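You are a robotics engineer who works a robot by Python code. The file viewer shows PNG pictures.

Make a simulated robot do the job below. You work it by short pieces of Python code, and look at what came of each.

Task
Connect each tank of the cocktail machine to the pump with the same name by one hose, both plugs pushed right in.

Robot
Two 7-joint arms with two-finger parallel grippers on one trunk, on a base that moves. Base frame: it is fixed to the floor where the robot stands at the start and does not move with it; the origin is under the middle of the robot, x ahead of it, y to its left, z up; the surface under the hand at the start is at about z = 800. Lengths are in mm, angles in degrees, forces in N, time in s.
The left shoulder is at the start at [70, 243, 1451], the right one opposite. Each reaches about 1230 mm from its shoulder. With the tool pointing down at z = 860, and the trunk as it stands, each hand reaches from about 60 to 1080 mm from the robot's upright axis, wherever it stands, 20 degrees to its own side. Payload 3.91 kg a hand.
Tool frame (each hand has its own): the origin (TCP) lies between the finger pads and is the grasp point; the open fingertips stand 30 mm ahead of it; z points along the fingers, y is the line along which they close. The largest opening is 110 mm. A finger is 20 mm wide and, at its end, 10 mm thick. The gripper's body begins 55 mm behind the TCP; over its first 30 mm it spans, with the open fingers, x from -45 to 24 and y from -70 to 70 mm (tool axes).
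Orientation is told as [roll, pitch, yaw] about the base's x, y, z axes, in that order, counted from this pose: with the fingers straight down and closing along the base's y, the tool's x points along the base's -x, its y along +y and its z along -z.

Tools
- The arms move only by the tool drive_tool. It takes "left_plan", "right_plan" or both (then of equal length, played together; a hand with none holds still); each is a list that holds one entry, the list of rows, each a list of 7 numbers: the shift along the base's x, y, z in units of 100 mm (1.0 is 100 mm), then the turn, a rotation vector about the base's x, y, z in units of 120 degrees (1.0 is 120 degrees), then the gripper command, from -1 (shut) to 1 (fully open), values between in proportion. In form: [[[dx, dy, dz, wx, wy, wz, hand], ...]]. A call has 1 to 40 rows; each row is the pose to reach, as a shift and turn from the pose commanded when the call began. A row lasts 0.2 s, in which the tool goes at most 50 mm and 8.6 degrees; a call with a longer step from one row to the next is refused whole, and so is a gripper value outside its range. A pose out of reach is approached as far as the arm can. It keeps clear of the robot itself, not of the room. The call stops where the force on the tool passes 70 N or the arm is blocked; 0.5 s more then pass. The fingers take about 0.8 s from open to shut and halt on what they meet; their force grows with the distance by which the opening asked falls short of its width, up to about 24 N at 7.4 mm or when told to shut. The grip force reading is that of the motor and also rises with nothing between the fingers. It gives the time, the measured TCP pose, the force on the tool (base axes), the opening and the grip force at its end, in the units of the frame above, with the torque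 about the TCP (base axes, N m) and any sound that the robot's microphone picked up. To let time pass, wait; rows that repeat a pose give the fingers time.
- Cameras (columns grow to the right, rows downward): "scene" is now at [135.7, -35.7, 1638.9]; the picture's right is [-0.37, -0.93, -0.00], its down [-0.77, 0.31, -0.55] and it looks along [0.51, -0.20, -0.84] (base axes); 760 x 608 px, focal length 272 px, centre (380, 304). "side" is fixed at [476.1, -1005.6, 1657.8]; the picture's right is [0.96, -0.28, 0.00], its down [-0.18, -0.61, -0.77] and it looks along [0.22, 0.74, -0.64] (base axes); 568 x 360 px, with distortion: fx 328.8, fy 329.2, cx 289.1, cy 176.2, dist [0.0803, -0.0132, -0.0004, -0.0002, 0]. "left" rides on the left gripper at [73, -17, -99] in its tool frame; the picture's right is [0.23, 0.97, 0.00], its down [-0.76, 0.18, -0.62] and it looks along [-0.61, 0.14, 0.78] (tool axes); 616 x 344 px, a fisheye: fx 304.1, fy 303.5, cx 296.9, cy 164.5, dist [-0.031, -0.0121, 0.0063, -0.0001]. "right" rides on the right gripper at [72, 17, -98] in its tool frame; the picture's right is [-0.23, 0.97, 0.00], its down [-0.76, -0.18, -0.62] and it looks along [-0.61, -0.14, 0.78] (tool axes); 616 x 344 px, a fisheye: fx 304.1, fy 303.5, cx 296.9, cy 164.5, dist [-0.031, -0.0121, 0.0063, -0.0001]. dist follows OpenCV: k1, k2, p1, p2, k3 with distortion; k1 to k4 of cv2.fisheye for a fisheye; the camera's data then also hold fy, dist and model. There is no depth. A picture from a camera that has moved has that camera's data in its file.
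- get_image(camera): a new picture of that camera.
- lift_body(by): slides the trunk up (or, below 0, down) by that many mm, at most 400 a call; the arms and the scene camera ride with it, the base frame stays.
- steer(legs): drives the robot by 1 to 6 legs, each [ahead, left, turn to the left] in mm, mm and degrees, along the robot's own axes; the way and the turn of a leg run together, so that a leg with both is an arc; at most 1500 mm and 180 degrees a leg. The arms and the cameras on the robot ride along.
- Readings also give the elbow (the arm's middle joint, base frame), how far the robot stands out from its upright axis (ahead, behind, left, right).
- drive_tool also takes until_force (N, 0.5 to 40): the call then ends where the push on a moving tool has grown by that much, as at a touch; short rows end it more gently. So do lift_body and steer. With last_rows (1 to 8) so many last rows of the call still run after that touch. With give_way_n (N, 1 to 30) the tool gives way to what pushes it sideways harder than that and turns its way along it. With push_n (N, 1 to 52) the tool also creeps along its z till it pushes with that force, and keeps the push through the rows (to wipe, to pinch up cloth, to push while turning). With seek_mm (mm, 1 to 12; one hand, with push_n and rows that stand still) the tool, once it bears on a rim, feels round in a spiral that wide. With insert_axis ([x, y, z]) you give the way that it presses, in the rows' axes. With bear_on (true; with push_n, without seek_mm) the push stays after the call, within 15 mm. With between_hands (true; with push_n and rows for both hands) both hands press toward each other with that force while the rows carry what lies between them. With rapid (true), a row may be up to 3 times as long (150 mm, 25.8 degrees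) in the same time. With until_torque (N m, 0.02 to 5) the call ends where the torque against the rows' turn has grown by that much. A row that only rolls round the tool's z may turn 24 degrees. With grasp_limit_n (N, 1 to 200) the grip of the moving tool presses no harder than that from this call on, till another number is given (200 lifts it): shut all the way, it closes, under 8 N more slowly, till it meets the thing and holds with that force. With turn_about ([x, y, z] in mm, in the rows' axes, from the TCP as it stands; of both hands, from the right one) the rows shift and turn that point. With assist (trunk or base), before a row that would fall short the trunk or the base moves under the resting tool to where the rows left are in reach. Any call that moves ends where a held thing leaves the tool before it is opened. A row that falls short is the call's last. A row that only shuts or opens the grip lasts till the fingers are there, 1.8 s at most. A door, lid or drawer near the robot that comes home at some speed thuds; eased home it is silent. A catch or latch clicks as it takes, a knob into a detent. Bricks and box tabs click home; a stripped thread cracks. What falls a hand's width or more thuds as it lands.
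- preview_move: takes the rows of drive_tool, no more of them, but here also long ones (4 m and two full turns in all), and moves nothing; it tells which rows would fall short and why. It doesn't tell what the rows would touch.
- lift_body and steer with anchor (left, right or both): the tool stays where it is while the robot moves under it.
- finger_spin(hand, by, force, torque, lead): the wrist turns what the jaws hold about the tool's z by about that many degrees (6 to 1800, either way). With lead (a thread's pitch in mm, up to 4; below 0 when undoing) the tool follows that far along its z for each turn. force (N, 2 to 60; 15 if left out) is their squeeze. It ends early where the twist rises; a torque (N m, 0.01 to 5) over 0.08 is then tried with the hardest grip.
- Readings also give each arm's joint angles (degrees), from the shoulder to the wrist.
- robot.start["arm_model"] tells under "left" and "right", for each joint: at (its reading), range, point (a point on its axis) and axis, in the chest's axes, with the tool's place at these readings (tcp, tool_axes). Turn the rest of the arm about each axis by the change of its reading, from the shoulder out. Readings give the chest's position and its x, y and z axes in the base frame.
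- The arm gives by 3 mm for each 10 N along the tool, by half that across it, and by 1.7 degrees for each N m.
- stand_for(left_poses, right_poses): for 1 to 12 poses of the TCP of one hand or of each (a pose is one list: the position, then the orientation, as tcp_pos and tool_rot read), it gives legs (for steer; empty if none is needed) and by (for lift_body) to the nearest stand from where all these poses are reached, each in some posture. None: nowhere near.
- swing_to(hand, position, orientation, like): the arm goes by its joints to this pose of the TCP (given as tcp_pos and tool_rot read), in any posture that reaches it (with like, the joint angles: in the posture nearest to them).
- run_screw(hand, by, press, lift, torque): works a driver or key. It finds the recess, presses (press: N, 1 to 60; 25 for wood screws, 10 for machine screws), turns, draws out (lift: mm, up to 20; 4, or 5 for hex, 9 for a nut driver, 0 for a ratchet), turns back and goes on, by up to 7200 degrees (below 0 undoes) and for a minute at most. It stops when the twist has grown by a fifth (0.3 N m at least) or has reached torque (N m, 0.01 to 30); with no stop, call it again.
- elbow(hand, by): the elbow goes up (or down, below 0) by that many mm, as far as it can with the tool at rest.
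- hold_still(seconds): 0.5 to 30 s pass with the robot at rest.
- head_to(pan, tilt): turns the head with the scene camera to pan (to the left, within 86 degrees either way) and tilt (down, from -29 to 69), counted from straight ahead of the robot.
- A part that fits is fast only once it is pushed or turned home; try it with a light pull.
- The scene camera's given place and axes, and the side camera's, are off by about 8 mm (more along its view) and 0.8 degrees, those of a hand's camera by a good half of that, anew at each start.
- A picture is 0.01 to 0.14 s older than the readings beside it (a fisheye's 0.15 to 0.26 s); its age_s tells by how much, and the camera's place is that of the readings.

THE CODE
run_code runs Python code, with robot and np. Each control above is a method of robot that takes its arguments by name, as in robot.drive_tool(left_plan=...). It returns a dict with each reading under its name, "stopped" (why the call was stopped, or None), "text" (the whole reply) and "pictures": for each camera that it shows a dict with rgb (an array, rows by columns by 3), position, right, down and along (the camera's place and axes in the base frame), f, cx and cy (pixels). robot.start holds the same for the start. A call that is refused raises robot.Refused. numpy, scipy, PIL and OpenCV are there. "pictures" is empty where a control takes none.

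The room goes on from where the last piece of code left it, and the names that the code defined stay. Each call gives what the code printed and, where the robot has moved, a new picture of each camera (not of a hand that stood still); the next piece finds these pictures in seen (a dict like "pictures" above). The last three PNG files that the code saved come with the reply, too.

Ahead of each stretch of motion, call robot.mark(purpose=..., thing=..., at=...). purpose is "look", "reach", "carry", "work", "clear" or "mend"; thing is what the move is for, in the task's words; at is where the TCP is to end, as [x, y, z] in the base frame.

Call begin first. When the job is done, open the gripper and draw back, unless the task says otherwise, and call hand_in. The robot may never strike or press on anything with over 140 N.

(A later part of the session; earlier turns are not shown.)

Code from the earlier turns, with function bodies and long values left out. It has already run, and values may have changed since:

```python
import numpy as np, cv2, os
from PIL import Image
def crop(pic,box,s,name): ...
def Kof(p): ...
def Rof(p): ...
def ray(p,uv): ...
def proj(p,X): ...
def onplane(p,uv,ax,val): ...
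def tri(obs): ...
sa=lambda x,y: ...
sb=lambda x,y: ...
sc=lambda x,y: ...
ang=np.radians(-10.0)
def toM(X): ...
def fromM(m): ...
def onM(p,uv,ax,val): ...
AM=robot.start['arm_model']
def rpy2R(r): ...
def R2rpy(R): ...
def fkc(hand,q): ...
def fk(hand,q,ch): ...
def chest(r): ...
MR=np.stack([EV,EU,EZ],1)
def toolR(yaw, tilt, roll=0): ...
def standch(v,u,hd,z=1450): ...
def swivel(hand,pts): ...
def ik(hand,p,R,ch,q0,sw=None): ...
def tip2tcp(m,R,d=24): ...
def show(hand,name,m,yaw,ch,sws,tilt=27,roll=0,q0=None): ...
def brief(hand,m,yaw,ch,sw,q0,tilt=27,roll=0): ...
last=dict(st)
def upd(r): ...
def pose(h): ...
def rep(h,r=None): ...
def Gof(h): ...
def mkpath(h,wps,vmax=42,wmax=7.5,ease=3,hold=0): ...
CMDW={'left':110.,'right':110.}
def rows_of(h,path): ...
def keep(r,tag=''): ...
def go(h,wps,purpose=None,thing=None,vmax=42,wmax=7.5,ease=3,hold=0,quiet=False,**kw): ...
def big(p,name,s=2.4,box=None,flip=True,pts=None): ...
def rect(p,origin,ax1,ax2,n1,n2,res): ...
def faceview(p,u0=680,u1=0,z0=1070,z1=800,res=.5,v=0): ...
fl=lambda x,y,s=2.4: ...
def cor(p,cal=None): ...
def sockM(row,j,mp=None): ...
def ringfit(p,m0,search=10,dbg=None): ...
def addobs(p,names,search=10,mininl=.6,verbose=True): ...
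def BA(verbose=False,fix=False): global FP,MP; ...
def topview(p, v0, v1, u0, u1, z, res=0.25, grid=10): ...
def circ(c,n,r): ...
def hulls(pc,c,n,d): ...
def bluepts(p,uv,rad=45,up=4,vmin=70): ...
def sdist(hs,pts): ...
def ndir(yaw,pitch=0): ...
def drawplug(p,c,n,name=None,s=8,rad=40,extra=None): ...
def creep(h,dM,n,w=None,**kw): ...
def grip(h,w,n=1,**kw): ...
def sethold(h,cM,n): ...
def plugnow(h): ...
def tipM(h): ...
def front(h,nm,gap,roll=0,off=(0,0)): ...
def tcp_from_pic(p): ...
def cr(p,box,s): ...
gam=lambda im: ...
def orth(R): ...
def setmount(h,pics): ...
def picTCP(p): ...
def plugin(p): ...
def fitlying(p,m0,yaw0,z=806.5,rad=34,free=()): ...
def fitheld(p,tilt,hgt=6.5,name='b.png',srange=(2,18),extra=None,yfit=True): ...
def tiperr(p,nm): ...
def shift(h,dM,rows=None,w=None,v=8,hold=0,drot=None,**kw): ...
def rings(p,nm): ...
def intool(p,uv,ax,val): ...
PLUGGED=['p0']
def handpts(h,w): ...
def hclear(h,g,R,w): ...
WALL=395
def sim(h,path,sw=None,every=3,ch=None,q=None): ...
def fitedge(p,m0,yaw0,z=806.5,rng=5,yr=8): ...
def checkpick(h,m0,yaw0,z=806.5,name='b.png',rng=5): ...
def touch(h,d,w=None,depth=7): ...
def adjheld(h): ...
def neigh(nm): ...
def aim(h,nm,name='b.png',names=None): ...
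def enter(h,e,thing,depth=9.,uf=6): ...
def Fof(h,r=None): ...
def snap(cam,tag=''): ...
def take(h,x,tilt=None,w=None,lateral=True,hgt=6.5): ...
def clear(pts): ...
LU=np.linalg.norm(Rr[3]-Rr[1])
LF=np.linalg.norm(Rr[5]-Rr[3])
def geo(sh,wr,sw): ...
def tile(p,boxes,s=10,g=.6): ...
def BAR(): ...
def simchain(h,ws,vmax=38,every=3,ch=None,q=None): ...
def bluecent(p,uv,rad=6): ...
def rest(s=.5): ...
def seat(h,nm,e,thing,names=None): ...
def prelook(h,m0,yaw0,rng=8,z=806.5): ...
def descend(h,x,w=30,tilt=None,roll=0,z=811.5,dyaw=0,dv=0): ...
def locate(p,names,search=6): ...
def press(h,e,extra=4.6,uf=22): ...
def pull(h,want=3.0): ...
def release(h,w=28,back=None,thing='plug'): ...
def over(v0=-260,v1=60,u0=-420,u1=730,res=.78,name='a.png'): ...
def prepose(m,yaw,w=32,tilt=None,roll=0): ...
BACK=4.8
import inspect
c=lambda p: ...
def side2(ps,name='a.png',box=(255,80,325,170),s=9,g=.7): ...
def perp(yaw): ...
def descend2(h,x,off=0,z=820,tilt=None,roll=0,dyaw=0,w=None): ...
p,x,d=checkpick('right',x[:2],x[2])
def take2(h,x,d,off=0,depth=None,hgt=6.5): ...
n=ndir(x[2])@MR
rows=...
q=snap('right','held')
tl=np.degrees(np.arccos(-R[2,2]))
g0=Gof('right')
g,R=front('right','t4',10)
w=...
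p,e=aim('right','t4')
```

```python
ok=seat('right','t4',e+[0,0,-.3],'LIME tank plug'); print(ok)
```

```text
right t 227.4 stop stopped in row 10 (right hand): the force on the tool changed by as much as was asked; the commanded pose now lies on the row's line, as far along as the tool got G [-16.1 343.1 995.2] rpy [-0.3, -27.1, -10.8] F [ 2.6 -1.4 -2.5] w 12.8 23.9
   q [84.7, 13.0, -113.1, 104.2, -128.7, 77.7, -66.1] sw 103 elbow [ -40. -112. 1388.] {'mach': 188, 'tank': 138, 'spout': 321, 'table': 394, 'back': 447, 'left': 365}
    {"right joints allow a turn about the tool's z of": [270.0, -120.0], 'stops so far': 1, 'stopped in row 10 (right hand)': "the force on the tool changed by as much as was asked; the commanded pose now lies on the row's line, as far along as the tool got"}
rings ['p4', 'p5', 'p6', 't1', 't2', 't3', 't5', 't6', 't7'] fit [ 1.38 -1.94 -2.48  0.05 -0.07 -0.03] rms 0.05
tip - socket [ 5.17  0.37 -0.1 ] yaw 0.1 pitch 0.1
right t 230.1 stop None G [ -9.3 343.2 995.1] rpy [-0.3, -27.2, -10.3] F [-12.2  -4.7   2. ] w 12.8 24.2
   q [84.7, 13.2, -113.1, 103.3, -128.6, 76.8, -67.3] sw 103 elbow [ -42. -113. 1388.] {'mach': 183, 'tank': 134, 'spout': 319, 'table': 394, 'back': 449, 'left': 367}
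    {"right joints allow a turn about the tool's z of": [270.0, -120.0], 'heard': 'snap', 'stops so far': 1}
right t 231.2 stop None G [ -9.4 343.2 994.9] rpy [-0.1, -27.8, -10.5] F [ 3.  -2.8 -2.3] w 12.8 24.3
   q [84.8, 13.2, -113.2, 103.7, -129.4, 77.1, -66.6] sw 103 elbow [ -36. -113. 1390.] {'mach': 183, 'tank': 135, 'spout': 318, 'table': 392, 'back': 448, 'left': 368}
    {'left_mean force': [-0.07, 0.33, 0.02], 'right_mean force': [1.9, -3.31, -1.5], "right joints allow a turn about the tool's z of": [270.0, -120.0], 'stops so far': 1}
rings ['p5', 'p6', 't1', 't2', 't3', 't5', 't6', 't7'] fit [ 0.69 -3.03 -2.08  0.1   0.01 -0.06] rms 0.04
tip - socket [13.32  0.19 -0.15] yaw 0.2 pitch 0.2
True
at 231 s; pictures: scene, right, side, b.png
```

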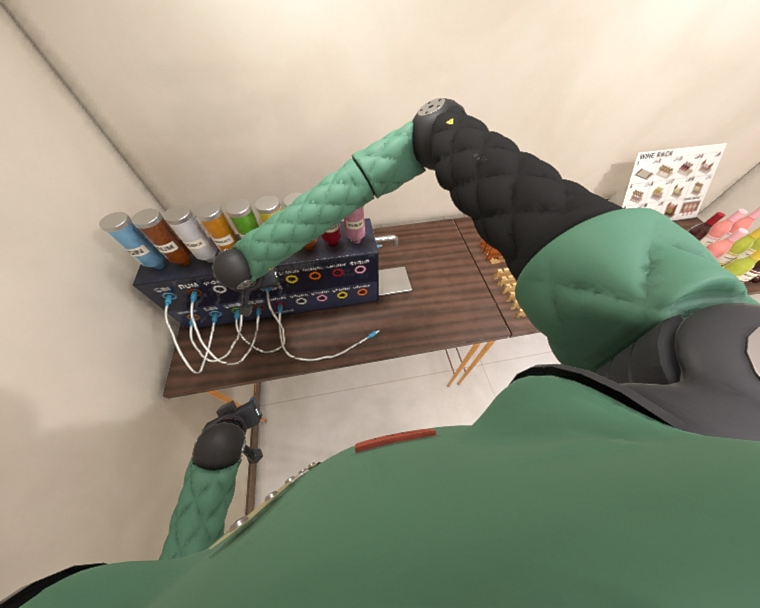

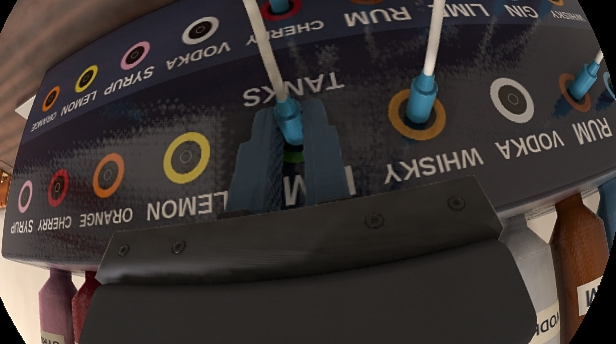

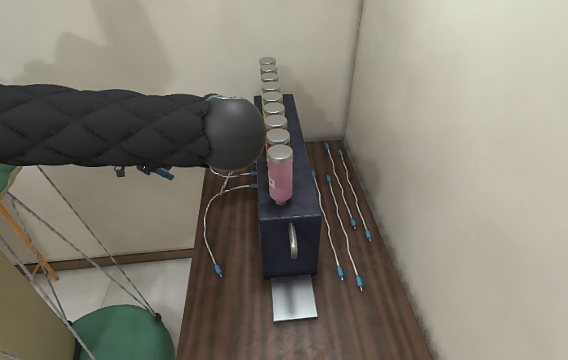

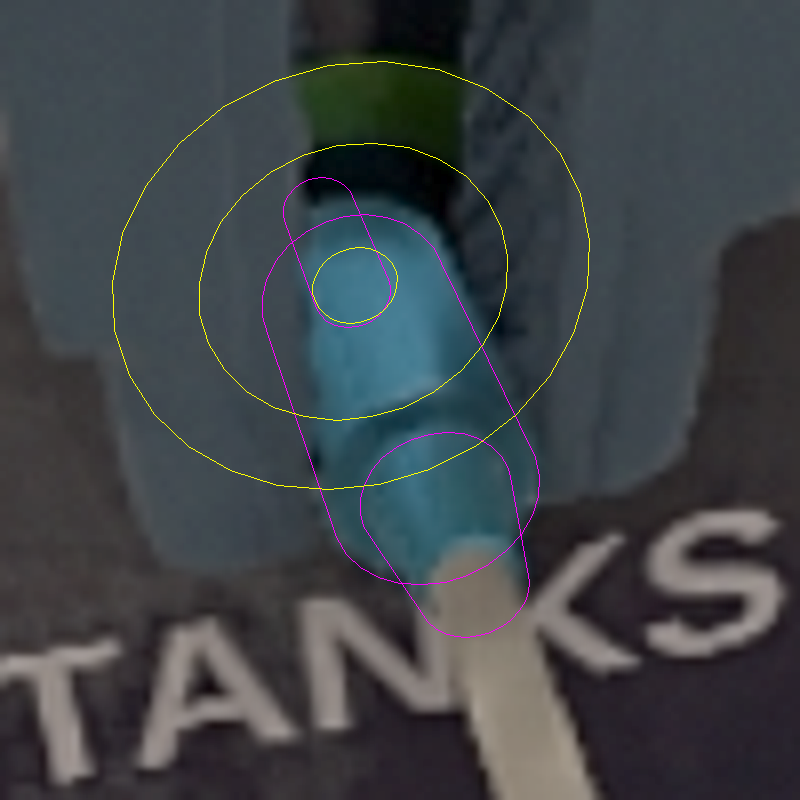

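```python
PLUGGED.append('t4')
for k,v in last.items():
    if k not in('text','pictures'): print(k,v)
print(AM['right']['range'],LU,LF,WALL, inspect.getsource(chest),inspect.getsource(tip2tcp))
ch=chest(last); print(toM(ch[0]), np.degrees(np.arctan2(ch[1][1,0],ch[1][0,0])), toM(standch(-690,110,10)[0]))
```

```text
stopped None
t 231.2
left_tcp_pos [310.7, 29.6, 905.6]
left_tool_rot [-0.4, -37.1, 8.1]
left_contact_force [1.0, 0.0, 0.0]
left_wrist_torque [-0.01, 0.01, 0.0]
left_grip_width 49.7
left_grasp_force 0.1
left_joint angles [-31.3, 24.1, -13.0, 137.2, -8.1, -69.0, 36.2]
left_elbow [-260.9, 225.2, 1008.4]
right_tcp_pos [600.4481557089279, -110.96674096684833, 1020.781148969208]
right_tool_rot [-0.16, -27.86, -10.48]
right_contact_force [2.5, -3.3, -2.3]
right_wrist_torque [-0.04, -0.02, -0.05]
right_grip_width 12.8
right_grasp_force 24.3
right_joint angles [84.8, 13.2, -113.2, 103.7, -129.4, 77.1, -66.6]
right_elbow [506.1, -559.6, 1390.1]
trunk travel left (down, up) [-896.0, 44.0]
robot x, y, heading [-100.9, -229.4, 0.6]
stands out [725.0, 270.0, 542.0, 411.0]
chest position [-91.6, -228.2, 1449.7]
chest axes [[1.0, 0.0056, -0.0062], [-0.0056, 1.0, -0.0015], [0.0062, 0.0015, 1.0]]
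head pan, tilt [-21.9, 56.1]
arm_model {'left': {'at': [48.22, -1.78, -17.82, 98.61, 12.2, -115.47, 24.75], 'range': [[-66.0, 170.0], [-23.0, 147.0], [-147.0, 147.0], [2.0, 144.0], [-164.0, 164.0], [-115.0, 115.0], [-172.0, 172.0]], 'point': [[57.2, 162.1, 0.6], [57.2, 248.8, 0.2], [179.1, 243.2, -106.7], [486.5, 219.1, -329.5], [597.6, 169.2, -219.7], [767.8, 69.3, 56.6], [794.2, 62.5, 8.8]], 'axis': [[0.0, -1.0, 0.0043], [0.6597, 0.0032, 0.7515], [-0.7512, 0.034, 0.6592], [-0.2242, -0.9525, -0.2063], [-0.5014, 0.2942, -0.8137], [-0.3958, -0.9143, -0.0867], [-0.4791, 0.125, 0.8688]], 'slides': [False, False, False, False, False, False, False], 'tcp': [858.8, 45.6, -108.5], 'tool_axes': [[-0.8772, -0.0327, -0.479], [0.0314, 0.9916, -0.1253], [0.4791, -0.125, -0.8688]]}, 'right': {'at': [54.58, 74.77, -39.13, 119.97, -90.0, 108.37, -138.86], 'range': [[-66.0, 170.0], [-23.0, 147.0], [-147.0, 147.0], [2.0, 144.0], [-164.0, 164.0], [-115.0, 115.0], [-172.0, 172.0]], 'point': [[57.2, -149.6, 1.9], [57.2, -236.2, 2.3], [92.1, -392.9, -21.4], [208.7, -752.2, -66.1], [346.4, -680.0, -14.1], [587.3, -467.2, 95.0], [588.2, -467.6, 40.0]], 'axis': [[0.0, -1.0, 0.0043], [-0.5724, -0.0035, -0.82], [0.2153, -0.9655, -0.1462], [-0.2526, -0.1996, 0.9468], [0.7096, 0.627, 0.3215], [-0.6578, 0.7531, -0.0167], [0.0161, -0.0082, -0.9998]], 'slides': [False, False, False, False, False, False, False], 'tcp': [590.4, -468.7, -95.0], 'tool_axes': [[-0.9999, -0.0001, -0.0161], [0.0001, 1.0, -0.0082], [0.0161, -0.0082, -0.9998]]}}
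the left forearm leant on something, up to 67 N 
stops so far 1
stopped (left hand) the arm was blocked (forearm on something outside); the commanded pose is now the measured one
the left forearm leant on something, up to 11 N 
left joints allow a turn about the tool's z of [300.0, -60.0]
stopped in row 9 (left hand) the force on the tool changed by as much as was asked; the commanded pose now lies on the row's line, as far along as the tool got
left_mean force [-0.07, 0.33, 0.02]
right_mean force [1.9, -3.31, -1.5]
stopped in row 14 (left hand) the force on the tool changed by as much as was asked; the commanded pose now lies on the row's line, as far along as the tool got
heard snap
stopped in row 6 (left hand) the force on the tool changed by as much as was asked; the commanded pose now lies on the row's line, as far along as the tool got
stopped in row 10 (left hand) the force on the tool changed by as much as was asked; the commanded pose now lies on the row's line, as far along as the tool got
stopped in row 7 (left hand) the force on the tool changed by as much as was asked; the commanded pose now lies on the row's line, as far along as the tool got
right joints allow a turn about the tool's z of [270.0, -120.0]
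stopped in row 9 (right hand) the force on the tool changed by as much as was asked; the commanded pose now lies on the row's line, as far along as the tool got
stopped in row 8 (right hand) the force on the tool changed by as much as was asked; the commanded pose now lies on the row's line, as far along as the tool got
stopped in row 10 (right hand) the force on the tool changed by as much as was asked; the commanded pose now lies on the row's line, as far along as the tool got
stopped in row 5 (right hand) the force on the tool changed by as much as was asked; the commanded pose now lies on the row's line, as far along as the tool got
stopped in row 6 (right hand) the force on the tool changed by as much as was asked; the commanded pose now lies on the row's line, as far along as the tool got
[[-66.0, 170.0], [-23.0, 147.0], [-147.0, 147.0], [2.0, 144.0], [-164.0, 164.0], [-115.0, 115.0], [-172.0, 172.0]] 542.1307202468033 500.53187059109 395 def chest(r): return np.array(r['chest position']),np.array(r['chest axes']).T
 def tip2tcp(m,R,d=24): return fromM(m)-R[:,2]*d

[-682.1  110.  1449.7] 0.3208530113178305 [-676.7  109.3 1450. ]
at 231 s; pictures: none, as the robot has not moved
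```

```python
B={'b2':(229,1),'b3':(275,-38),'b4':(320,184),'b5':(345,130)}
RG=np.array(AM['right']['range'])
def evalpose(ch,m,R,sws=(100,115,130,145,160),q0=(80,30,-120,70,-110,70,-40)):
    out=[]
    for sw in sws:
        q,e=ik('right',fromM(m)-R[:,2]*27,R,ch,q0,sw); pts=fk('right',q,ch)[2]; c=clear(pts)
        mg=np.minimum(q-RG[:,0],RG[:,1]-q).min()
        out.append((e,min(c['mach'],c['tank']),mg,round(swivel('right',pts)),q.round().astype(int).tolist()))
    return out
import time
for (v,u,hd) in [(-530,-100,45),(-530,-100,25),(-530,0,30),(-530,-200,30),(-530,-200,55),(-560,-100,45),(-560,-200,45)]:
    ch=standch(v,u,hd,1490); sh=toM(fk('right',[0]*7,ch)[2][1]); print((v,u,hd),'shoulder',sh.round())
    for k,m in B.items():
        o=evalpose(ch,[m[0],m[1]+5,808],toolR(-90,27),sws=(110,130,150))
        print('   ',k,' | '.join('e%.0f c%d mg%d sw%d'%x_[:4] for x_ in o),o[1][4])
```

```text
(-530, -100, 45) shoulder [-311. -219. 1492.]
    b2 e0 c63 mg36 sw110 | e0 c68 mg11 sw130 | e0 c68 mg0 sw140 [80, 45, -135, 88, -96, 65, 4]
    b3 e0 c100 mg36 sw110 | e0 c107 mg13 sw130 | e0 c108 mg0 sw141 [79, 49, -134, 85, -97, 65, -2]
    b4 e0 c114 mg35 sw110 | e0 c121 mg15 sw130 | e0 c123 mg0 sw145 [76, 27, -132, 58, -80, 70, -13]
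    b5 e0 c138 mg35 sw110 | e0 c142 mg16 sw130 | e0 c143 mg0 sw145 [76, 32, -131, 60, -83, 69, -14]
(-530, -100, 25) shoulder [-365. -287. 1492.]
    b2 e0 c53 mg29 sw110 | e0 c58 mg9 sw130 | e0 c58 mg0 sw141 [81, 19, -137, 76, -89, 66, -4]
    b3 e0 c89 mg31 sw110 | e0 c95 mg10 sw130 | e0 c96 mg0 sw142 [80, 22, -136, 73, -90, 66, -9]
    b4 e0 c24 mg23 sw110 | e0 c22 mg11 sw130 | e0 c27 mg0 sw142 [71, -3, -136, 32, -74, 75, -27]
    b5 e0 c75 mg29 sw110 | e0 c64 mg12 sw130 | e0 c59 mg0 sw143 [73, 3, -135, 38, -77, 73, -26]
(-530, 0, 30) shoulder [-350. -172. 1492.]
    b2 e0 c55 mg33 sw110 | e0 c62 mg9 sw130 | e0 c64 mg0 sw140 [81, 35, -137, 87, -98, 65, -1]
    b3 e0 c89 mg36 sw110 | e0 c99 mg11 sw130 | e0 c102 mg0 sw141 [80, 38, -135, 83, -98, 65, -7]
    b4 e0 c88 mg33 sw110 | e0 c102 mg12 sw130 | e0 c107 mg0 sw143 [77, 16, -134, 57, -82, 69, -16]
    b5 e0 c118 mg34 sw110 | e0 c119 mg13 sw130 | e0 c124 mg0 sw144 [77, 21, -133, 59, -84, 68, -18]
(-530, -200, 30) shoulder [-350. -372. 1492.]
    b2 e0 c54 mg30 sw110 | e0 c58 mg10 sw130 | e0 c57 mg0 sw141 [80, 16, -137, 70, -83, 67, -4]
    b3 e0 c92 mg32 sw110 | e0 c95 mg11 sw130 | e0 c95 mg0 sw142 [79, 19, -136, 67, -85, 68, -9]
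    b4 e4 c0 mg6 sw108 | e4 c0 mg6 sw128 | e4 c0 mg7 sw130 [64, -10, -135, 9, -71, 78, -35]
    b5 e0 c7 mg6 sw110 | e0 c7 mg6 sw130 | e0 c9 mg0 sw142 [64, -7, -141, 8, -65, 79, -38]
(-530, -200, 55) shoulder [-294. -280. 1492.]
    b2 e0 c68 mg36 sw110 | e0 c69 mg13 sw130 | e0 c69 mg0 sw141 [79, 48, -134, 86, -92, 65, 5]
    b3 e0 c104 mg36 sw110 | e0 c109 mg15 sw130 | e0 c110 mg0 sw142 [77, 53, -132, 83, -93, 65, 0]
    b4 e0 c112 mg34 sw110 | e0 c112 mg17 sw130 | e0 c111 mg0 sw147 [74, 30, -129, 51, -77, 71, -14]
    b5 e0 c138 mg35 sw110 | e0 c141 mg18 sw130 | e0 c136 mg0 sw147 [74, 36, -128, 55, -79, 70, -14]
(-560, -100, 45) shoulder [-341. -219. 1492.]
    b2 e0 c57 mg36 sw110 | e0 c63 mg12 sw130 | e0 c64 mg0 sw141 [79, 45, -134, 85, -95, 65, 0]
    b3 e0 c94 mg36 sw110 | e0 c101 mg14 sw130 | e0 c103 mg0 sw142 [78, 49, -132, 81, -95, 65, -6]
    b4 e0 c85 mg35 sw110 | e0 c93 mg16 sw130 | e0 c97 mg0 sw146 [75, 26, -131, 52, -79, 71, -17]
    b5 e0 c119 mg35 sw110 | e0 c116 mg17 sw130 | e0 c117 mg0 sw146 [75, 31, -130, 55, -82, 70, -18]
(-560, -200, 45) shoulder [-341. -319. 1492.]
    b2 e0 c57 mg36 sw110 | e0 c61 mg12 sw130 | e0 c61 mg0 sw142 [79, 35, -134, 76, -87, 66, -2]
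    b3 e0 c95 mg36 sw110 | e0 c99 mg14 sw130 | e0 c100 mg0 sw143 [78, 39, -133, 74, -89, 66, -7]
    b4 e0 c33 mg28 sw110 | e0 c27 mg17 sw130 | e0 c30 mg0 sw147 [70, 13, -130, 30, -73, 76, -26]
    b5 e0 c88 mg34 sw110 | e0 c77 mg17 sw130 | e0 c67 mg0 sw147 [72, 19, -129, 37, -76, 74, -25]
at 231 s; pictures: none, as the robot has not moved
```

```python
import contextlib
@contextlib.contextmanager
def virt(ch=None,q=None):
    sv=dict(last); svw=CMDW['right']
    try:
        if ch is not None: last['chest position']=ch[0].tolist(); last['chest axes']=ch[1].T.tolist()
        if q is not None: last['right_joint angles']=list(q)
        p_,R_=fk('right',last['right_joint angles'],chest(last))[:2]; last['right_tcp_pos']=p_.tolist(); last['right_tool_rot']=R2rpy(R_).tolist()
        yield
    finally: last.update(sv); CMDW['right']=svw
for (v,u,hd) in [(-530,-100,45),(-535,-170,52)]:
    ch=standch(v,u,hd,1490); print((v,u,hd))
    for nm in ['p5','t2','p6','p8','t5','t8']:
        g,R=front('right',nm,-13,roll=8 if nm=='p5' else 0); o=evalpose(ch,g,R,sws=(80,95,110,125),q0=(80,60,-115,110,-130,70,-40))
        print('   ',nm,' | '.join('e%.0f c%d mg%d sw%d'%x_[:4] for x_ in o),o[2][4])
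    for m,yaw in [((-132,50),-66),((-120,-100),-85),((-110,-200),-70),((-30,-290),-30)]:
        o=evalpose(ch,[*m,808],toolR(yaw,28),sws=(80,95,110,125),q0=(80,60,-115,110,-130,70,-10))
        print('   ',m,' | '.join('e%.0f c%d mg%d sw%d'%x_[:4] for x_ in o),o[2][4])
```

```text
(-530, -100, 45)
    p5 e0 c12 mg8 sw80 | e0 c0 mg15 sw95 | e0 c0 mg20 sw110 | e0 c24 mg7 sw125 [77, 26, -127, 109, -143, 75, -26]
    t2 e0 c19 mg18 sw80 | e0 c54 mg27 sw95 | e0 c81 mg28 sw110 | e0 c103 mg16 sw125 [85, 11, -119, 89, -117, 79, -46]
    p6 e0 c31 mg10 sw80 | e0 c5 mg18 sw95 | e0 c0 mg19 sw110 | e0 c20 mg5 sw125 [76, 30, -128, 114, -139, 80, -30]
    p8 e0 c80 mg0 sw80 | e0 c77 mg6 sw95 | e0 c68 mg12 sw110 | e0 c38 mg2 sw125 [71, 44, -130, 125, -152, 83, -30]
    t5 e0 c0 mg13 sw80 | e0 c37 mg22 sw95 | e0 c66 mg23 sw110 | e0 c90 mg10 sw125 [87, 27, -124, 116, -127, 83, -34]
    t8 e0 c108 mg8 sw80 | e0 c89 mg8 sw95 | e0 c75 mg8 sw110 | e0 c78 mg1 sw125 [83, 47, -130, 136, -144, 87, -31]
    (-132, 50) e0 c51 mg15 sw80 | e0 c48 mg25 sw95 | e0 c5 mg13 sw110 | e0 c10 mg1 sw125 [70, 27, -133, 114, -117, 78, 33]
    (-120, -100) e0 c118 mg16 sw80 | e0 c103 mg21 sw95 | e0 c83 mg19 sw110 | e0 c68 mg2 sw125 [61, 47, -128, 122, -125, 78, 41]
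    (-110, -200) e0 c182 mg5 sw80 | e0 c182 mg13 sw95 | e0 c180 mg17 sw110 | e0 c168 mg10 sw125 [40, 61, -112, 127, -145, 88, 21]
    (-30, -290) e5 c249 mg0 sw155 | e5 c250 mg0 sw155 | e5 c250 mg0 sw155 | e5 c250 mg0 sw155 [64, 65, -147, 127, -164, 76, -3]
(-535, -170, 52)
    p5 e0 c11 mg10 sw80 | e0 c0 mg17 sw95 | e0 c0 mg22 sw110 | e0 c28 mg8 sw125 [77, 29, -125, 105, -140, 74, -27]
    t2 e0 c25 mg20 sw80 | e0 c59 mg27 sw95 | e0 c85 mg29 sw110 | e0 c106 mg16 sw125 [85, 14, -117, 83, -115, 78, -48]
    p6 e0 c28 mg12 sw80 | e0 c4 mg21 sw95 | e0 c0 mg21 sw110 | e0 c24 mg7 sw125 [76, 33, -125, 110, -136, 79, -31]
    p8 e0 c76 mg3 sw80 | e0 c75 mg10 sw95 | e0 c64 mg16 sw110 | e0 c37 mg3 sw125 [72, 45, -127, 122, -148, 82, -28]
    t5 e0 c1 mg14 sw80 | e0 c38 mg22 sw95 | e0 c68 mg24 sw110 | e0 c92 mg11 sw125 [86, 30, -122, 112, -124, 82, -35]
    t8 e0 c102 mg11 sw80 | e0 c84 mg11 sw95 | e0 c73 mg11 sw110 | e0 c80 mg2 sw125 [84, 48, -129, 133, -139, 87, -29]
    (-132, 50) e0 c48 mg15 sw80 | e0 c48 mg26 sw95 | e0 c9 mg16 sw110 | e0 c17 mg3 sw125 [70, 29, -130, 111, -113, 77, 32]
    (-120, -100) e0 c113 mg17 sw80 | e0 c97 mg23 sw95 | e0 c78 mg20 sw110 | e0 c67 mg3 sw125 [62, 48, -126, 120, -120, 76, 44]
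    (-110, -200) e0 c182 mg12 sw80 | e0 c182 mg18 sw95 | e0 c175 mg18 sw110 | e0 c157 mg7 sw125 [46, 59, -117, 126, -139, 85, 29]
    (-30, -290) e2 c262 mg0 sw151 | e1 c263 mg0 sw153 | e1 c264 mg0 sw154 | e1 c264 mg0 sw154 [63, 64, -147, 128, -164, 77, 5]
at 231 s; pictures: none, as the robot has not moved
```

```python
def wristM(m,R): return np.array(m,float)-(R[:,2]@MR)*217
def cl(sh,m,R,sw):
    P=geo(fromM(sh),fromM(wristM(m,R)),sw)
    if P is None: return -1
    c=clear(P); return min(c['mach'],c['tank'])
socks={nm:front('right',nm,-13,roll=8 if nm=='p5' else 0) for nm in ['p5','t2','p6','p7','p8','t5','t6','t7','t8']}
socks['ch']=([-132,54,808],toolR(-66,28))
fet={'b2':([241,6,808],toolR(-94,27)),'b3':([275,-33,808],toolR(-90,27)),'b4':([320,189,808],toolR(-90,27)),'b5':([343,135,808],toolR(-90,27))}
print('check',cl([-311,-219,1492],*fet['b4'],130),cl([-311,-219,1492],*socks['t2'],110))
for sw in (110,122):
  print('sw',sw)
  for v in (-310,-350,-390,-430,-470,-510):
    print(v,' '.join('u%d:S%3d[%3d %3d %3d %3d]'%(u,min(cl([v,u,1492],*s_,sw) for s_ in socks.values()),*[cl([v,u,1492],*f_,125) for f_ in fet.values()]) for u in (-120,-220,-320,-400,-480)))
```

```text
check 121 81
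sw 110
-310 u-120:S  0[ 82 103 137 154] u-220:S  0[ 84 106 120 143] u-320:S  4[ 82 105  70 114] u-400:S 14[ 78 101  -1  64] u-480:S 39[ 71  96  -1  -1]
-350 u-120:S  0[ 75  95 110 124] u-220:S  5[ 76  97  80 108] u-320:S 14[ 74  96  12  70] u-400:S 31[ 69  92  -1  -1] u-480:S 56[ 60  85  -1  -1]
-390 u-120:S 11[ 67  86  74  88] u-220:S 18[ 68  88  36  65] u-320:S 33[ 65  86  -1  -1] u-400:S 49[ 59  81  -1  -1] u-480:S -1[ 47  72  -1  -1]
-430 u-120:S 29[ 59  77  35  47] u-220:S 36[ 59  78   0  13] u-320:S 50[ 55  75  -1  -1] u-400:S 68[ 47  69  -1  -1] u-480:S -1[ 31  55  -1  -1]
-470 u-120:S 50[ 50  67   0   2] u-220:S 55[ 49  67  -1  -1] u-320:S 70[ 43  63  -1  -1] u-400:S 89[ 33  53  -1  -1] u-480:S -1[ -1  -1  -1  -1]
-510 u-120:S 74[ 41  56  -1  -1] u-220:S 78[ 38  54  -1  -1] u-320:S 92[ 30  46  -1  -1] u-400:S108[ 14  27  -1  -1] u-480:S -1[ -1  -1  -1  -1]
sw 122
-310 u-120:S  0[ 82 103 137 154] u-220:S  2[ 84 106 120 143] u-320:S 17[ 82 105  70 114] u-400:S 32[ 78 101  -1  64] u-480:S 52[ 71  96  -1  -1]
-350 u-120:S  0[ 75  95 110 124] u-220:S 13[ 76  97  80 108] u-320:S 31[ 74  96  12  70] u-400:S 47[ 69  92  -1  -1] u-480:S 65[ 60  85  -1  -1]
-390 u-120:S 20[ 67  86  74  88] u-220:S 31[ 68  88  36  65] u-320:S 48[ 65  86  -1  -1] u-400:S 62[ 59  81  -1  -1] u-480:S -1[ 47  72  -1  -1]
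-430 u-120:S 42[ 59  77  35  47] u-220:S 50[ 59  78   0  13] u-320:S 62[ 55  75  -1  -1] u-400:S 76[ 47  69  -1  -1] u-480:S -1[ 31  55  -1  -1]
-470 u-120:S 60[ 50  67   0   2] u-220:S 66[ 49  67  -1  -1] u-320:S 78[ 43  63  -1  -1] u-400:S 92[ 33  53  -1  -1] u-480:S -1[ -1  -1  -1  -1]
-510 u-120:S 79[ 41  56  -1  -1] u-220:S 84[ 38  54  -1  -1] u-320:S 95[ 30  46  -1  -1] u-400:S109[ 14  27  -1  -1] u-480:S -1[ -1  -1  -1  -1]
at 231 s; pictures: none, as the robot has not moved
```

```python
def baseM():
    x_,y_,hd=last['robot x, y, heading']; m=toM([x_,y_,0]); return m[0],m[1],hd-np.degrees(ang)
print(baseM())
g0=Gof('right')
w1=[(g0+[-24,0,38],None,None),(np.array([-140,200,1070]),toolR(-25,27),30),(np.array([-220,-100,1060]),toolR(-70,27),32),(np.array([-255,-385,1030]),toolR(-112,27),32)]
path=mkpath('right',w1,vmax=44); q1=sim('right',path,every=3)
chC=standch(-530,-100,45,1490)
with virt(chC,q1):
    print('at C',Gof('right'))
    w2=[(np.array([235,-190,960]),toolR(-88,27),32),prepose(B['b3'],-90)]
    q2=sim('right',mkpath('right',w2,vmax=40),every=2)
```

```text
(np.float64(-691.01928060044), np.float64(107.23490028181294), np.float64(10.6))
0 [-12, 345, 1004] [85, 13, -113, 104, -129, 77, -67] e0 sw 103 [-42, -108, 1393] arm m181 t131 sp318 tb396 b445 L368 hand m7 t35 pl0
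3 [-84, 302, 1059] [88, 16, -111, 116, -125, 87, -55] e0 sw 101 [-40, -133, 1417] arm m269 t183 sp358 tb451 b443 L399 hand 
6 [-145, 189, 1070] [86, 24, -110, 129, -122, 97, -35] e0 sw 99 [-49, -209, 1406] arm m307 t208 sp364 tb464 b452 L482 hand 
9 [-185, 65, 1067] [84, 36, -112, 138, -121, 102, -18] e0 sw 98 [-81, -314, 1392] arm m318 t249 sp373 tb462 b484 L579 hand 
12 [-213, -60, 1062] [83, 51, -114, 144, -121, 103, -9] e0 sw 99 [-154, -442, 1392] arm m326 t290 sp389 tb457 b557 L687 hand 
15 [-234, -186, 1054] [85, 69, -119, 144, -121, 100, -6] e2 sw 103 [-273, -557, 1416] arm m317 t298 sp368 tb445 b640 L802 hand 
18 [-249, -311, 1040] [84, 88, -118, 141, -122, 96, -9] e0 sw 106 [-431, -633, 1430] arm m363 t361 sp377 tb434 b633 L827 hand 
21 [-255, -385, 1030] [84, 96, -118, 136, -121, 93, -11] e0 sw 107 [-507, -649, 1439] arm m404 t411 sp396 tb423 b621 L827 hand 
at C [ 107.9 -260.4 1076. ]
0 [114, -259, 1071] [84, 95, -118, 135, -120, 93, -11] e0 sw 108 [59, -616, 1479] arm m264 t198 sp242 tb465 b311 L879 hand 
2 [160, -246, 1035] [83, 90, -119, 127, -118, 89, -10] e0 sw 110 [91, -583, 1473] arm m227 t185 sp209 tb429 b257 L864 hand 
4 [212, -216, 990] [82, 83, -120, 117, -114, 84, -7] e0 sw 113 [134, -528, 1462] arm m178 t181 sp187 tb383 b198 L833 hand 
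6 [245, -169, 942] [79, 74, -119, 107, -110, 80, -5] e0 sw 116 [173, -459, 1443] arm m133 t173 sp179 tb335 b160 L785 hand 
8 [265, -107, 903] [76, 65, -119, 99, -107, 78, -4] e0 sw 117 [199, -385, 1417] arm m111 t166 sp180 tb296 b139 L722 hand m59
10 [274, -38, 874] [74, 57, -117, 92, -104, 78, -3] e0 sw 116 [213, -312, 1391] arm m114 t165 sp186 tb266 b129 L651 hand 
12 [275, -9, 864] [73, 54, -117, 89, -103, 78, -3] e0 sw 116 [215, -283, 1380] arm m113 t161 sp188 tb255 b128 L622 hand z56
at 231 s; pictures: none, as the robot has not moved
```

```python
for z in (1450,1490):
    print(z,[cl([-311,-219,z+2],*f_,115) for f_ in fet.values()],[cl([-531,-229,z+2],*s_,105) for s_ in socks.values()])
def leg_to(v,u,hd):
    v0,u0,h0=baseM(); th=np.radians(hd-h0); d=np.array([v-v0,u-u0]); a=-(np.radians(h0)+th/2); k=1 if abs(th)<1e-4 else (th/2)/np.sin(th/2)
    return [float(k*(np.cos(a)*d[0]-np.sin(a)*d[1])),float(k*(np.sin(a)*d[0]+np.cos(a)*d[1])),float(hd-h0)]
def legsim(leg,q,dz=0,n=5):
    v0,u0,h0=baseM()
    for s_ in np.linspace(0,1,n+1):
        th=np.radians(leg[2])*s_; k=1 if abs(th)<1e-4 else np.sin(th/2)/(th/2); a=np.radians(h0)+th/2
        v=v0+s_*k*(np.cos(a)*leg[0]-np.sin(a)*leg[1]); u=u0+s_*k*(np.sin(a)*leg[0]+np.cos(a)*leg[1]); ch=standch(v,u,h0+leg[2]*s_,last['chest position'][2]+dz)
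        o=''
        for h,qq in (('right',q),('left',last['left_joint angles'])):
            p_,R_,pts,_=fk(h,qq,ch); g=p_+R_[:,2]*27; c=clear(pts); hc=hclear(h,g,R_,32)
            o+=' %s G%s el%s m%d t%d tb%d L%d %s'%(h[0],toM(g).round().astype(int).tolist(),toM(pts[3]).round().astype(int).tolist(),c['mach'],c['tank'],c['table'],c['left'],' '.join('%s%d'%kv for kv in hc.items() if kv[1]<90))
        print(round(v),round(u),o)
w1=[(g0+[-24,0,38],None,None),(np.array([-115,200,1050]),toolR(-25,27),30),(np.array([-135,-100,1020]),toolR(-70,27),32),(np.array([-225,-410,1000]),toolR(-115,27),32)]
q1=sim('right',mkpath('right',w1,vmax=44),every=3); leg=leg_to(-530,-100,45); print(leg); legsim(leg,q1,dz=40)
```

```text
1450 [82, 103, 126, 144] [90, 129, 99, 111, 113, 110, 110, 119, 137, 127]
1490 [81, 102, 115, 141] [94, 133, 101, 112, 114, 115, 114, 120, 137, 133]
0 [-12, 345, 1004] [85, 13, -113, 104, -129, 77, -67] e0 sw 103 [-42, -108, 1393] arm m182 t131 sp319 tb396 b445 L368 hand m7 t35 pl0
3 [-81, 293, 1046] [87, 17, -111, 116, -126, 87, -54] e0 sw 101 [-41, -139, 1409] arm m258 t176 sp348 tb439 b444 L405 hand 
6 [-119, 168, 1049] [85, 27, -111, 126, -124, 96, -35] e0 sw 99 [-55, -234, 1398] arm m278 t194 sp343 tb443 b458 L498 hand 
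9 [-126, 38, 1036] [83, 40, -113, 132, -123, 98, -23] e0 sw 100 [-98, -352, 1390] arm m259 t210 sp328 tb429 b501 L602 hand 
12 [-134, -91, 1021] [82, 55, -115, 134, -123, 97, -16] e0 sw 102 [-176, -468, 1393] arm m234 t208 sp295 tb414 b573 L714 hand 
15 [-157, -217, 1011] [82, 70, -116, 134, -122, 95, -12] e0 sw 105 [-284, -564, 1407] arm m251 t248 sp285 tb405 b565 L827 hand 
18 [-197, -339, 1004] [81, 85, -117, 132, -121, 91, -11] e0 sw 108 [-410, -626, 1425] arm m331 t344 sp325 tb397 b575 L827 hand 
21 [-225, -410, 1000] [81, 93, -117, 130, -120, 89, -11] e0 sw 110 [-485, -646, 1437] arm m395 t414 sp374 tb393 b586 L827 hand 
[46.47794802643777, -262.33577202490613, 34.4]
-691 107  r G[-225, -410, 1046] el[-480, -648, 1478] m415 t415 tb440 L830  l G[-318, 440, 929] el[-926, 528, 1043] m451 t481 tb378 L187 
-669 59  r G[-145, -399, 1046] el[-369, -666, 1478] m376 t369 tb440 L863  l G[-339, 434, 929] el[-953, 448, 1043] m466 t496 tb388 L267 
-642 13  r G[-66, -379, 1046] el[-257, -670, 1478] m340 t324 tb440 L891  l G[-359, 425, 929] el[-970, 366, 1043] m479 t509 tb396 L349 
-609 -29  r G[9, -349, 1046] el[-146, -661, 1478] m310 t283 tb440 L912  l G[-377, 414, 929] el[-977, 282, 1043] m488 t518 tb402 L383 
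-572 -67  r G[81, -311, 1046] el[-36, -639, 1478] m280 t244 tb440 L927 sp81 l G[-395, 401, 929] el[-974, 198, 1043] m495 t525 tb406 L408 
-530 -100  r G[147, -264, 1046] el[71, -604, 1478] m247 t200 tb440 L883 sp66 l G[-410, 385, 929] el[-962, 115, 1043] m498 t529 tb409 L434
at 231 s; pictures: none, as the robot has not moved
```

```python
release('right',28,thing='LIME tank plug'); g0=Gof('right')
w1=[(g0+[-24,0,38],None,None),(np.array([-115,200,1050]),toolR(-25,27),30),(np.array([-135,-100,1025]),toolR(-70,27),32),(np.array([-235,-415,1045]),toolR(-118,27),32)]
q1=sim('right',mkpath('right',w1,vmax=44),every=4); legsim(leg,q1,n=2)
robot.mark(purpose='reach',thing='hose for VODKA (pump plug)',at=fromM([275,-33,832]).round(1).tolist())
go('right',w1,vmax=44)
r=upd(robot.steer(legs=[leg])); print(r['text']); print(baseM()); rep('right')
```

```text
right t 231.9 stop None G [ -9.3 343.5 995.6] rpy [-0.2, -27.8, -10.5] F [ 0.5  0.2 -0.2] w 27.8 0.1
   q [84.8, 13.2, -113.2, 103.7, -129.3, 77.1, -66.7] sw 103 elbow [ -36. -113. 1390.] {'mach': 185, 'tank': 135, 'spout': 320, 'table': 394, 'back': 448, 'left': 367}
0 [-13, 344, 1003] [85, 13, -113, 104, -128, 77, -67] e0 sw 103 [-42, -108, 1394] arm m181 t131 sp318 tb395 b445 L370 hand m8 t36 pl5
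4 [-101, 250, 1049] [86, 20, -111, 120, -125, 91, -46] e0 sw 101 [-44, -167, 1406] arm m272 t183 sp347 tb442 b447 L436 hand 
8 [-125, 77, 1040] [84, 36, -112, 130, -123, 98, -26] e0 sw 100 [-81, -314, 1393] arm m266 t207 sp334 tb434 b484 L570 hand 
12 [-135, -97, 1025] [83, 55, -114, 134, -122, 97, -16] e0 sw 102 [-179, -472, 1397] arm m236 t208 sp297 tb418 b572 L719 hand 
16 [-174, -265, 1030] [83, 77, -115, 135, -120, 96, -11] e0 sw 105 [-338, -596, 1421] arm m289 t281 sp307 tb423 b568 L826 hand 
20 [-231, -407, 1044] [84, 96, -114, 133, -116, 94, -12] e0 sw 106 [-510, -650, 1442] arm m413 t415 sp396 tb437 b590 L826 hand 
21 [-235, -415, 1045] [84, 97, -114, 133, -116, 94, -12] e0 sw 106 [-520, -651, 1443] arm m421 t423 sp403 tb438 b592 L826 hand 
-691 107  r G[-235, -413, 1053] el[-515, -653, 1444] m424 t423 tb447 L830  l G[-317, 440, 891] el[-925, 528, 1004] m449 t481 tb348 L187 z82
-626 -8  r G[-36, -371, 1053] el[-233, -683, 1444] m334 t311 tb447 L902  l G[-368, 420, 891] el[-974, 325, 1004] m482 t514 tb371 L371 z82
-530 -100  r G[141, -272, 1053] el[45, -628, 1444] m257 t208 tb447 L890 sp75 l G[-410, 386, 891] el[-961, 115, 1004] m496 t528 tb381 L434 z82
right t 237.5 stop None G [-236.  -414.6 1041.8] rpy [-0.2, -27.0, -127.8] F [ 0.6 -0.1 -1.1] w 31.8 0.1
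   q [82.0, 96.5, -112.2, 132.7, -116.2, 94.2, -10.7] sw 106 elbow [-510. -657. 1437.] {'mach': 426, 'tank': 427, 'spout': 411, 'table': 443, 'back': 602, 'left': 833}
    {"right joints allow a turn about the tool's z of": [180.0, -160.0], 'stops so far': 1}
t: 239.6
left_tcp_pos: [211.8, -16.7, 905.2]
left_tool_rot: [-0.1, -37.3, 42.9]
left_contact_force: [-0.8, 0.2, 0.1]
left_wrist_torque: [0.02, 0.03, 0.05]
left_grip_width: 49.7
left_grasp_force: 0.1
left_joint angles: [-31.1, 24.5, -12.5, 136.8, -7.1, -68.7, 36.2]
left_elbow: [-369.9, -178.1, 1006.8]
right_tcp_pos: [658.0, -732.3, 1067.4]
right_tool_rot: [-0.3, -27.0, -92.8]
right_contact_force: [0.5, 0.6, -0.3]
right_wrist_torque: [0.05, 0.02, 0.02]
right_grip_width: 31.8
right_grasp_force: 0.1
right_joint angles: [82.0, 96.5, -112.2, 133.2, -116.2, 94.6, -10.2]
right_elbow: [511.8, -1083.0, 1444.1]
trunk travel left (down, up): [-896.0, 44.0]
robot x, y, heading: [24.2, -461.3, 35.1]
stands out: [479.0, 270.0, 538.0, 878.0]
chest position: [32.5, -467.9, 1450.5]
chest axes: [[0.8158, 0.5784, -0.003], [-0.5784, 0.8158, 0.0057], [0.0057, -0.0029, 1.0]]
head pan, tilt: [-21.9, 56.1]
stops so far: 1
(np.float64(-527.5508182976515), np.float64(-99.41863061558512), np.float64(45.1))
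right t 239.6 stop None G [ 145.1 -268.4 1043.3] rpy [-0.3, -27.0, -92.8] F [ 0.4  0.7 -0.3] w 31.8 0.1
   q [82.0, 96.5, -112.2, 133.2, -116.2, 94.6, -10.2] sw 106 elbow [  61. -627. 1444.] {'mach': 255, 'tank': 208, 'spout': 226, 'table': 442, 'back': 281, 'left': 891}
at 240 s; pictures: scene, right, left, side
```

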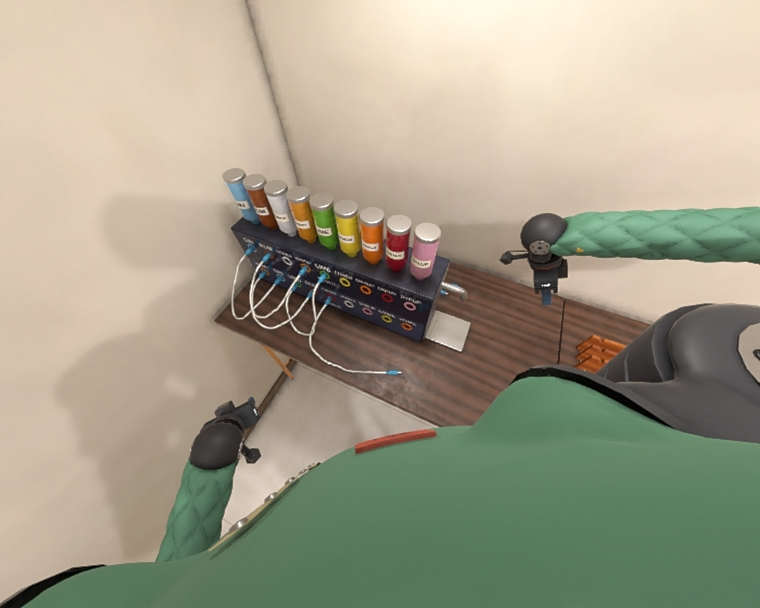

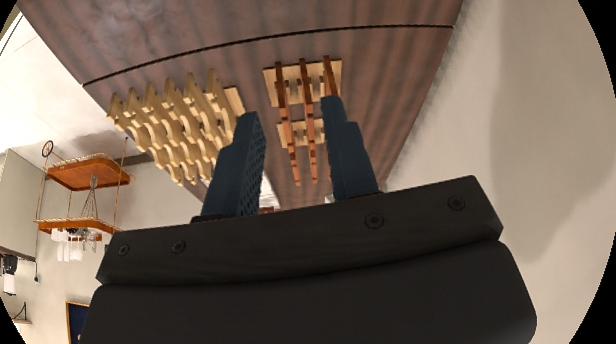

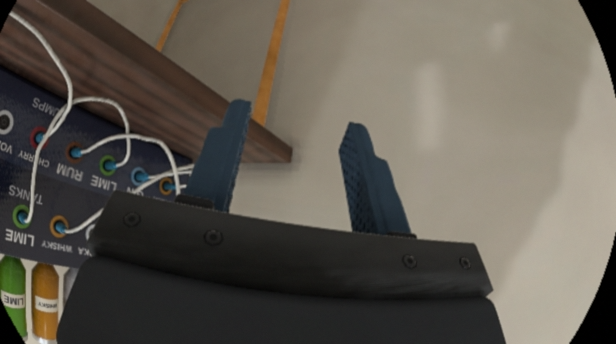

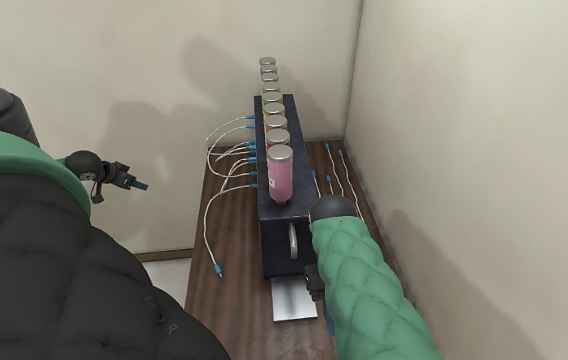

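```python
s=snap('scene'); pts=proj(cor(s),fromM(np.array([sockM(a,j) for a in 'pt' for j in range(9)]))); big(s,'a.png',s=4,box=(220,220,480,400),flip=False,pts=pts)
robot.mark(purpose='look',thing='room behind the robot',at=last['right_tcp_pos'])
upd(robot.head_to(pan=86,tilt=35)); sb_=robot.get_image('scene'); sb_=sb_['pictures']['scene'] if 'pictures' in sb_ else sb_
Image.fromarray(sb_['rgb']).save('b.png')
upd(robot.head_to(pan=-21.9,tilt=56.1)); print(last['head pan, tilt'],last['t'])
```

```text
Traceback (most recent call last):
  File "code111", line 3, in <module>
    upd(robot.head_to(pan=86,tilt=35)); sb_=robot.get_image('scene'); sb_=sb_['pictures']['scene'] if 'pictures' in sb_ else sb_
                                            ~~~~~~~~~~~~~~~^^^^^^^^^
TypeError: Robot.__getattr__.<locals>.call() takes 0 positional arguments but 1 was given
at 242 s; pictures: scene, side, a.png
```

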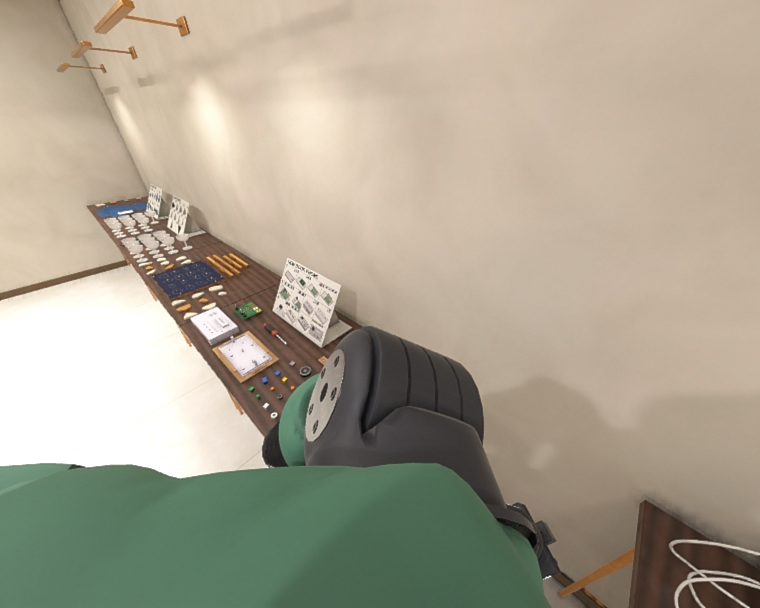

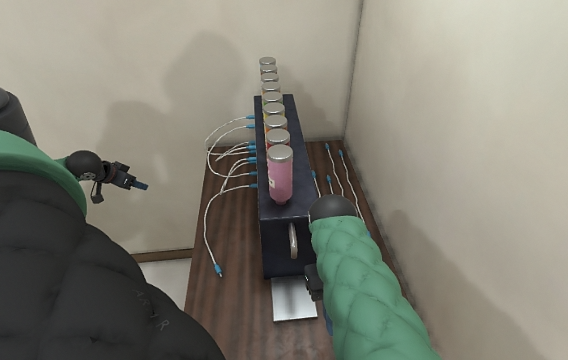

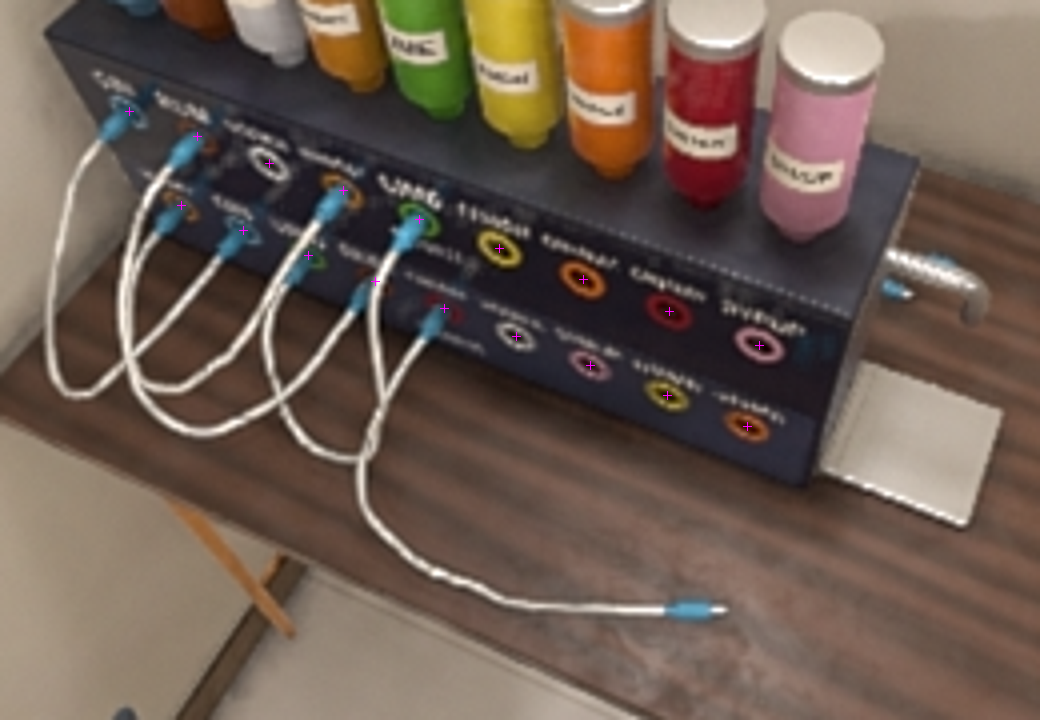

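```python
sb_=snap('scene')
for uv in [(265,430),(215,375),(150,290),(88,208),(357,325),(300,290),(335,340),(643,500)]:
    print(uv,toM(onplane(sb_,uv,800)).round() if onplane.__code__.co_argcount>=3 else None)
upd(robot.head_to(pan=-21.9,tilt=56.1)); print(last['head pan, tilt'],last['t'])
```

```text
Traceback (most recent call last):
  File "code112", line 3, in <module>
    print(uv,toM(onplane(sb_,uv,800)).round() if onplane.__code__.co_argcount>=3 else None)
                 ~~~~~~~^^^^^^^^^^^^
TypeError: onplane() missing 1 required positional argument: 'val'
at 242 s; pictures: none, as the robot has not moved
```

```python
def ontab(p,uv,z=800):
    d=ray(p,uv); return toM(p['position']+d*(z-p['position'][2])/d[2])
for uv in [(265,430),(215,375),(150,290),(88,208),(357,325),(300,290),(335,340),(643,500)]:
    print(uv,ontab(sb_,uv).round())
upd(robot.head_to(pan=-21.9,tilt=56.1)); print(last['head pan, tilt'],last['t'])
```

```text
(265, 430) [-1182.   133.   800.]
(215, 375) [-1554.   121.   800.]
(150, 290) [-2538.   139.   800.]
(88, 208) [-5208.   194.   800.]
(357, 325) [-1346.   732.   800.]
(300, 290) [-1847.   741.   800.]
(335, 340) [-1345.   585.   800.]
(643, 500) [-210.  713.  800.]
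[-21.9, 56.0] 244.1
at 244 s; pictures: scene, side
```

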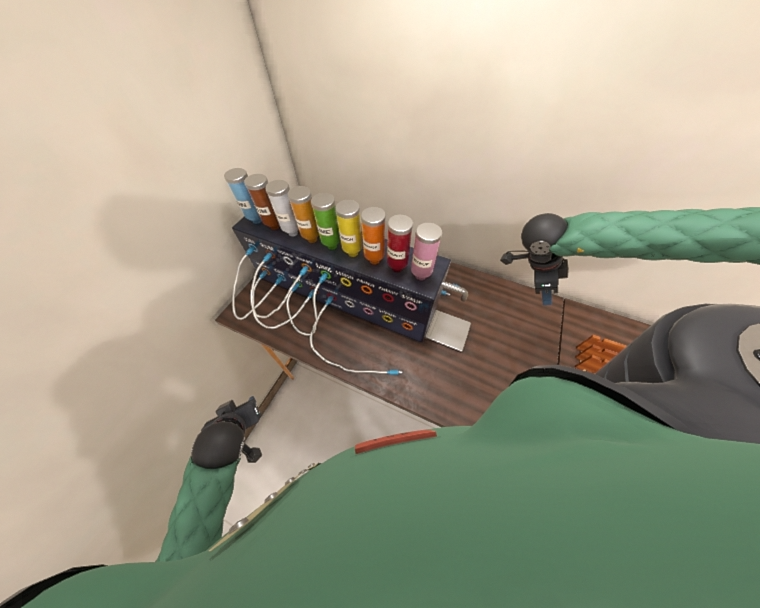

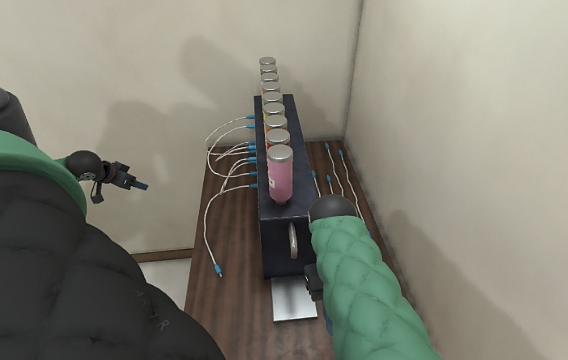

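```python
w2=[(np.array([240,-185,955]),toolR(-88,27),32),prepose(B['b3'],-90)]
sim('right',mkpath('right',w2,vmax=36),every=2)
go('right',w2,'reach','hose for VODKA (pump plug)',vmax=36)
rest(); p=snap('right','pre'); Image.fromarray(topview(p,170,380,-130,80,806,res=.25)).save('c.png')
x=fitedge(p,B['b3'],-90,z=806.5,rng=12); drawplug(p,fromM([x[0],x[1],806.5]),ndir(x[2]),'b.png',s=7,rad=60)
```

```text
0 [149, -268, 1040] [82, 96, -112, 132, -116, 94, -11] e0 sw 106 [57, -623, 1440] arm m244 t203 sp218 tb434 b266 L885 hand 
2 [187, -244, 1010] [81, 90, -113, 125, -114, 91, -10] e0 sw 108 [92, -588, 1433] arm m207 t192 sp196 tb403 b224 L861 hand 
4 [228, -206, 972] [80, 83, -114, 117, -112, 88, -8] e0 sw 110 [133, -534, 1420] arm m164 t183 sp184 tb365 b179 L822 hand 
6 [251, -154, 934] [78, 75, -114, 109, -109, 85, -6] e0 sw 111 [169, -472, 1402] arm m126 t170 sp179 tb327 b154 L771 hand 
8 [267, -96, 901] [76, 67, -113, 103, -107, 84, -4] e0 sw 112 [194, -406, 1381] arm m112 t166 sp181 tb294 b137 L712 hand m57
10 [274, -35, 873] [74, 60, -112, 96, -105, 83, -3] e0 sw 111 [209, -340, 1358] arm m113 t164 sp184 tb265 b129 L648 hand 
12 [275, -9, 864] [74, 57, -112, 93, -104, 83, -2] e0 sw 111 [213, -314, 1349] arm m112 t162 sp185 tb255 b128 L622 hand z56
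right t 247.1 stop None G [275.5  -7.4 861.5] rpy [0.1, -27.9, -100.4] F [0.3 0.2 0.6] w 31.8 0.2
   q [74.2, 57.2, -112.7, 93.8, -104.2, 83.0, -1.5] sw 111 elbow [ 217. -311. 1352.] {'mach': 103, 'tank': 153, 'spout': 178, 'table': 261, 'back': 139, 'left': 625}
    {"right joints allow a turn about the tool's z of": [170.0, -170.0], 'stops so far': 1}
plug [277.9 -37.  -92.3] score 1.92
at 248 s; pictures: scene, right, side, c.png, b.png
```

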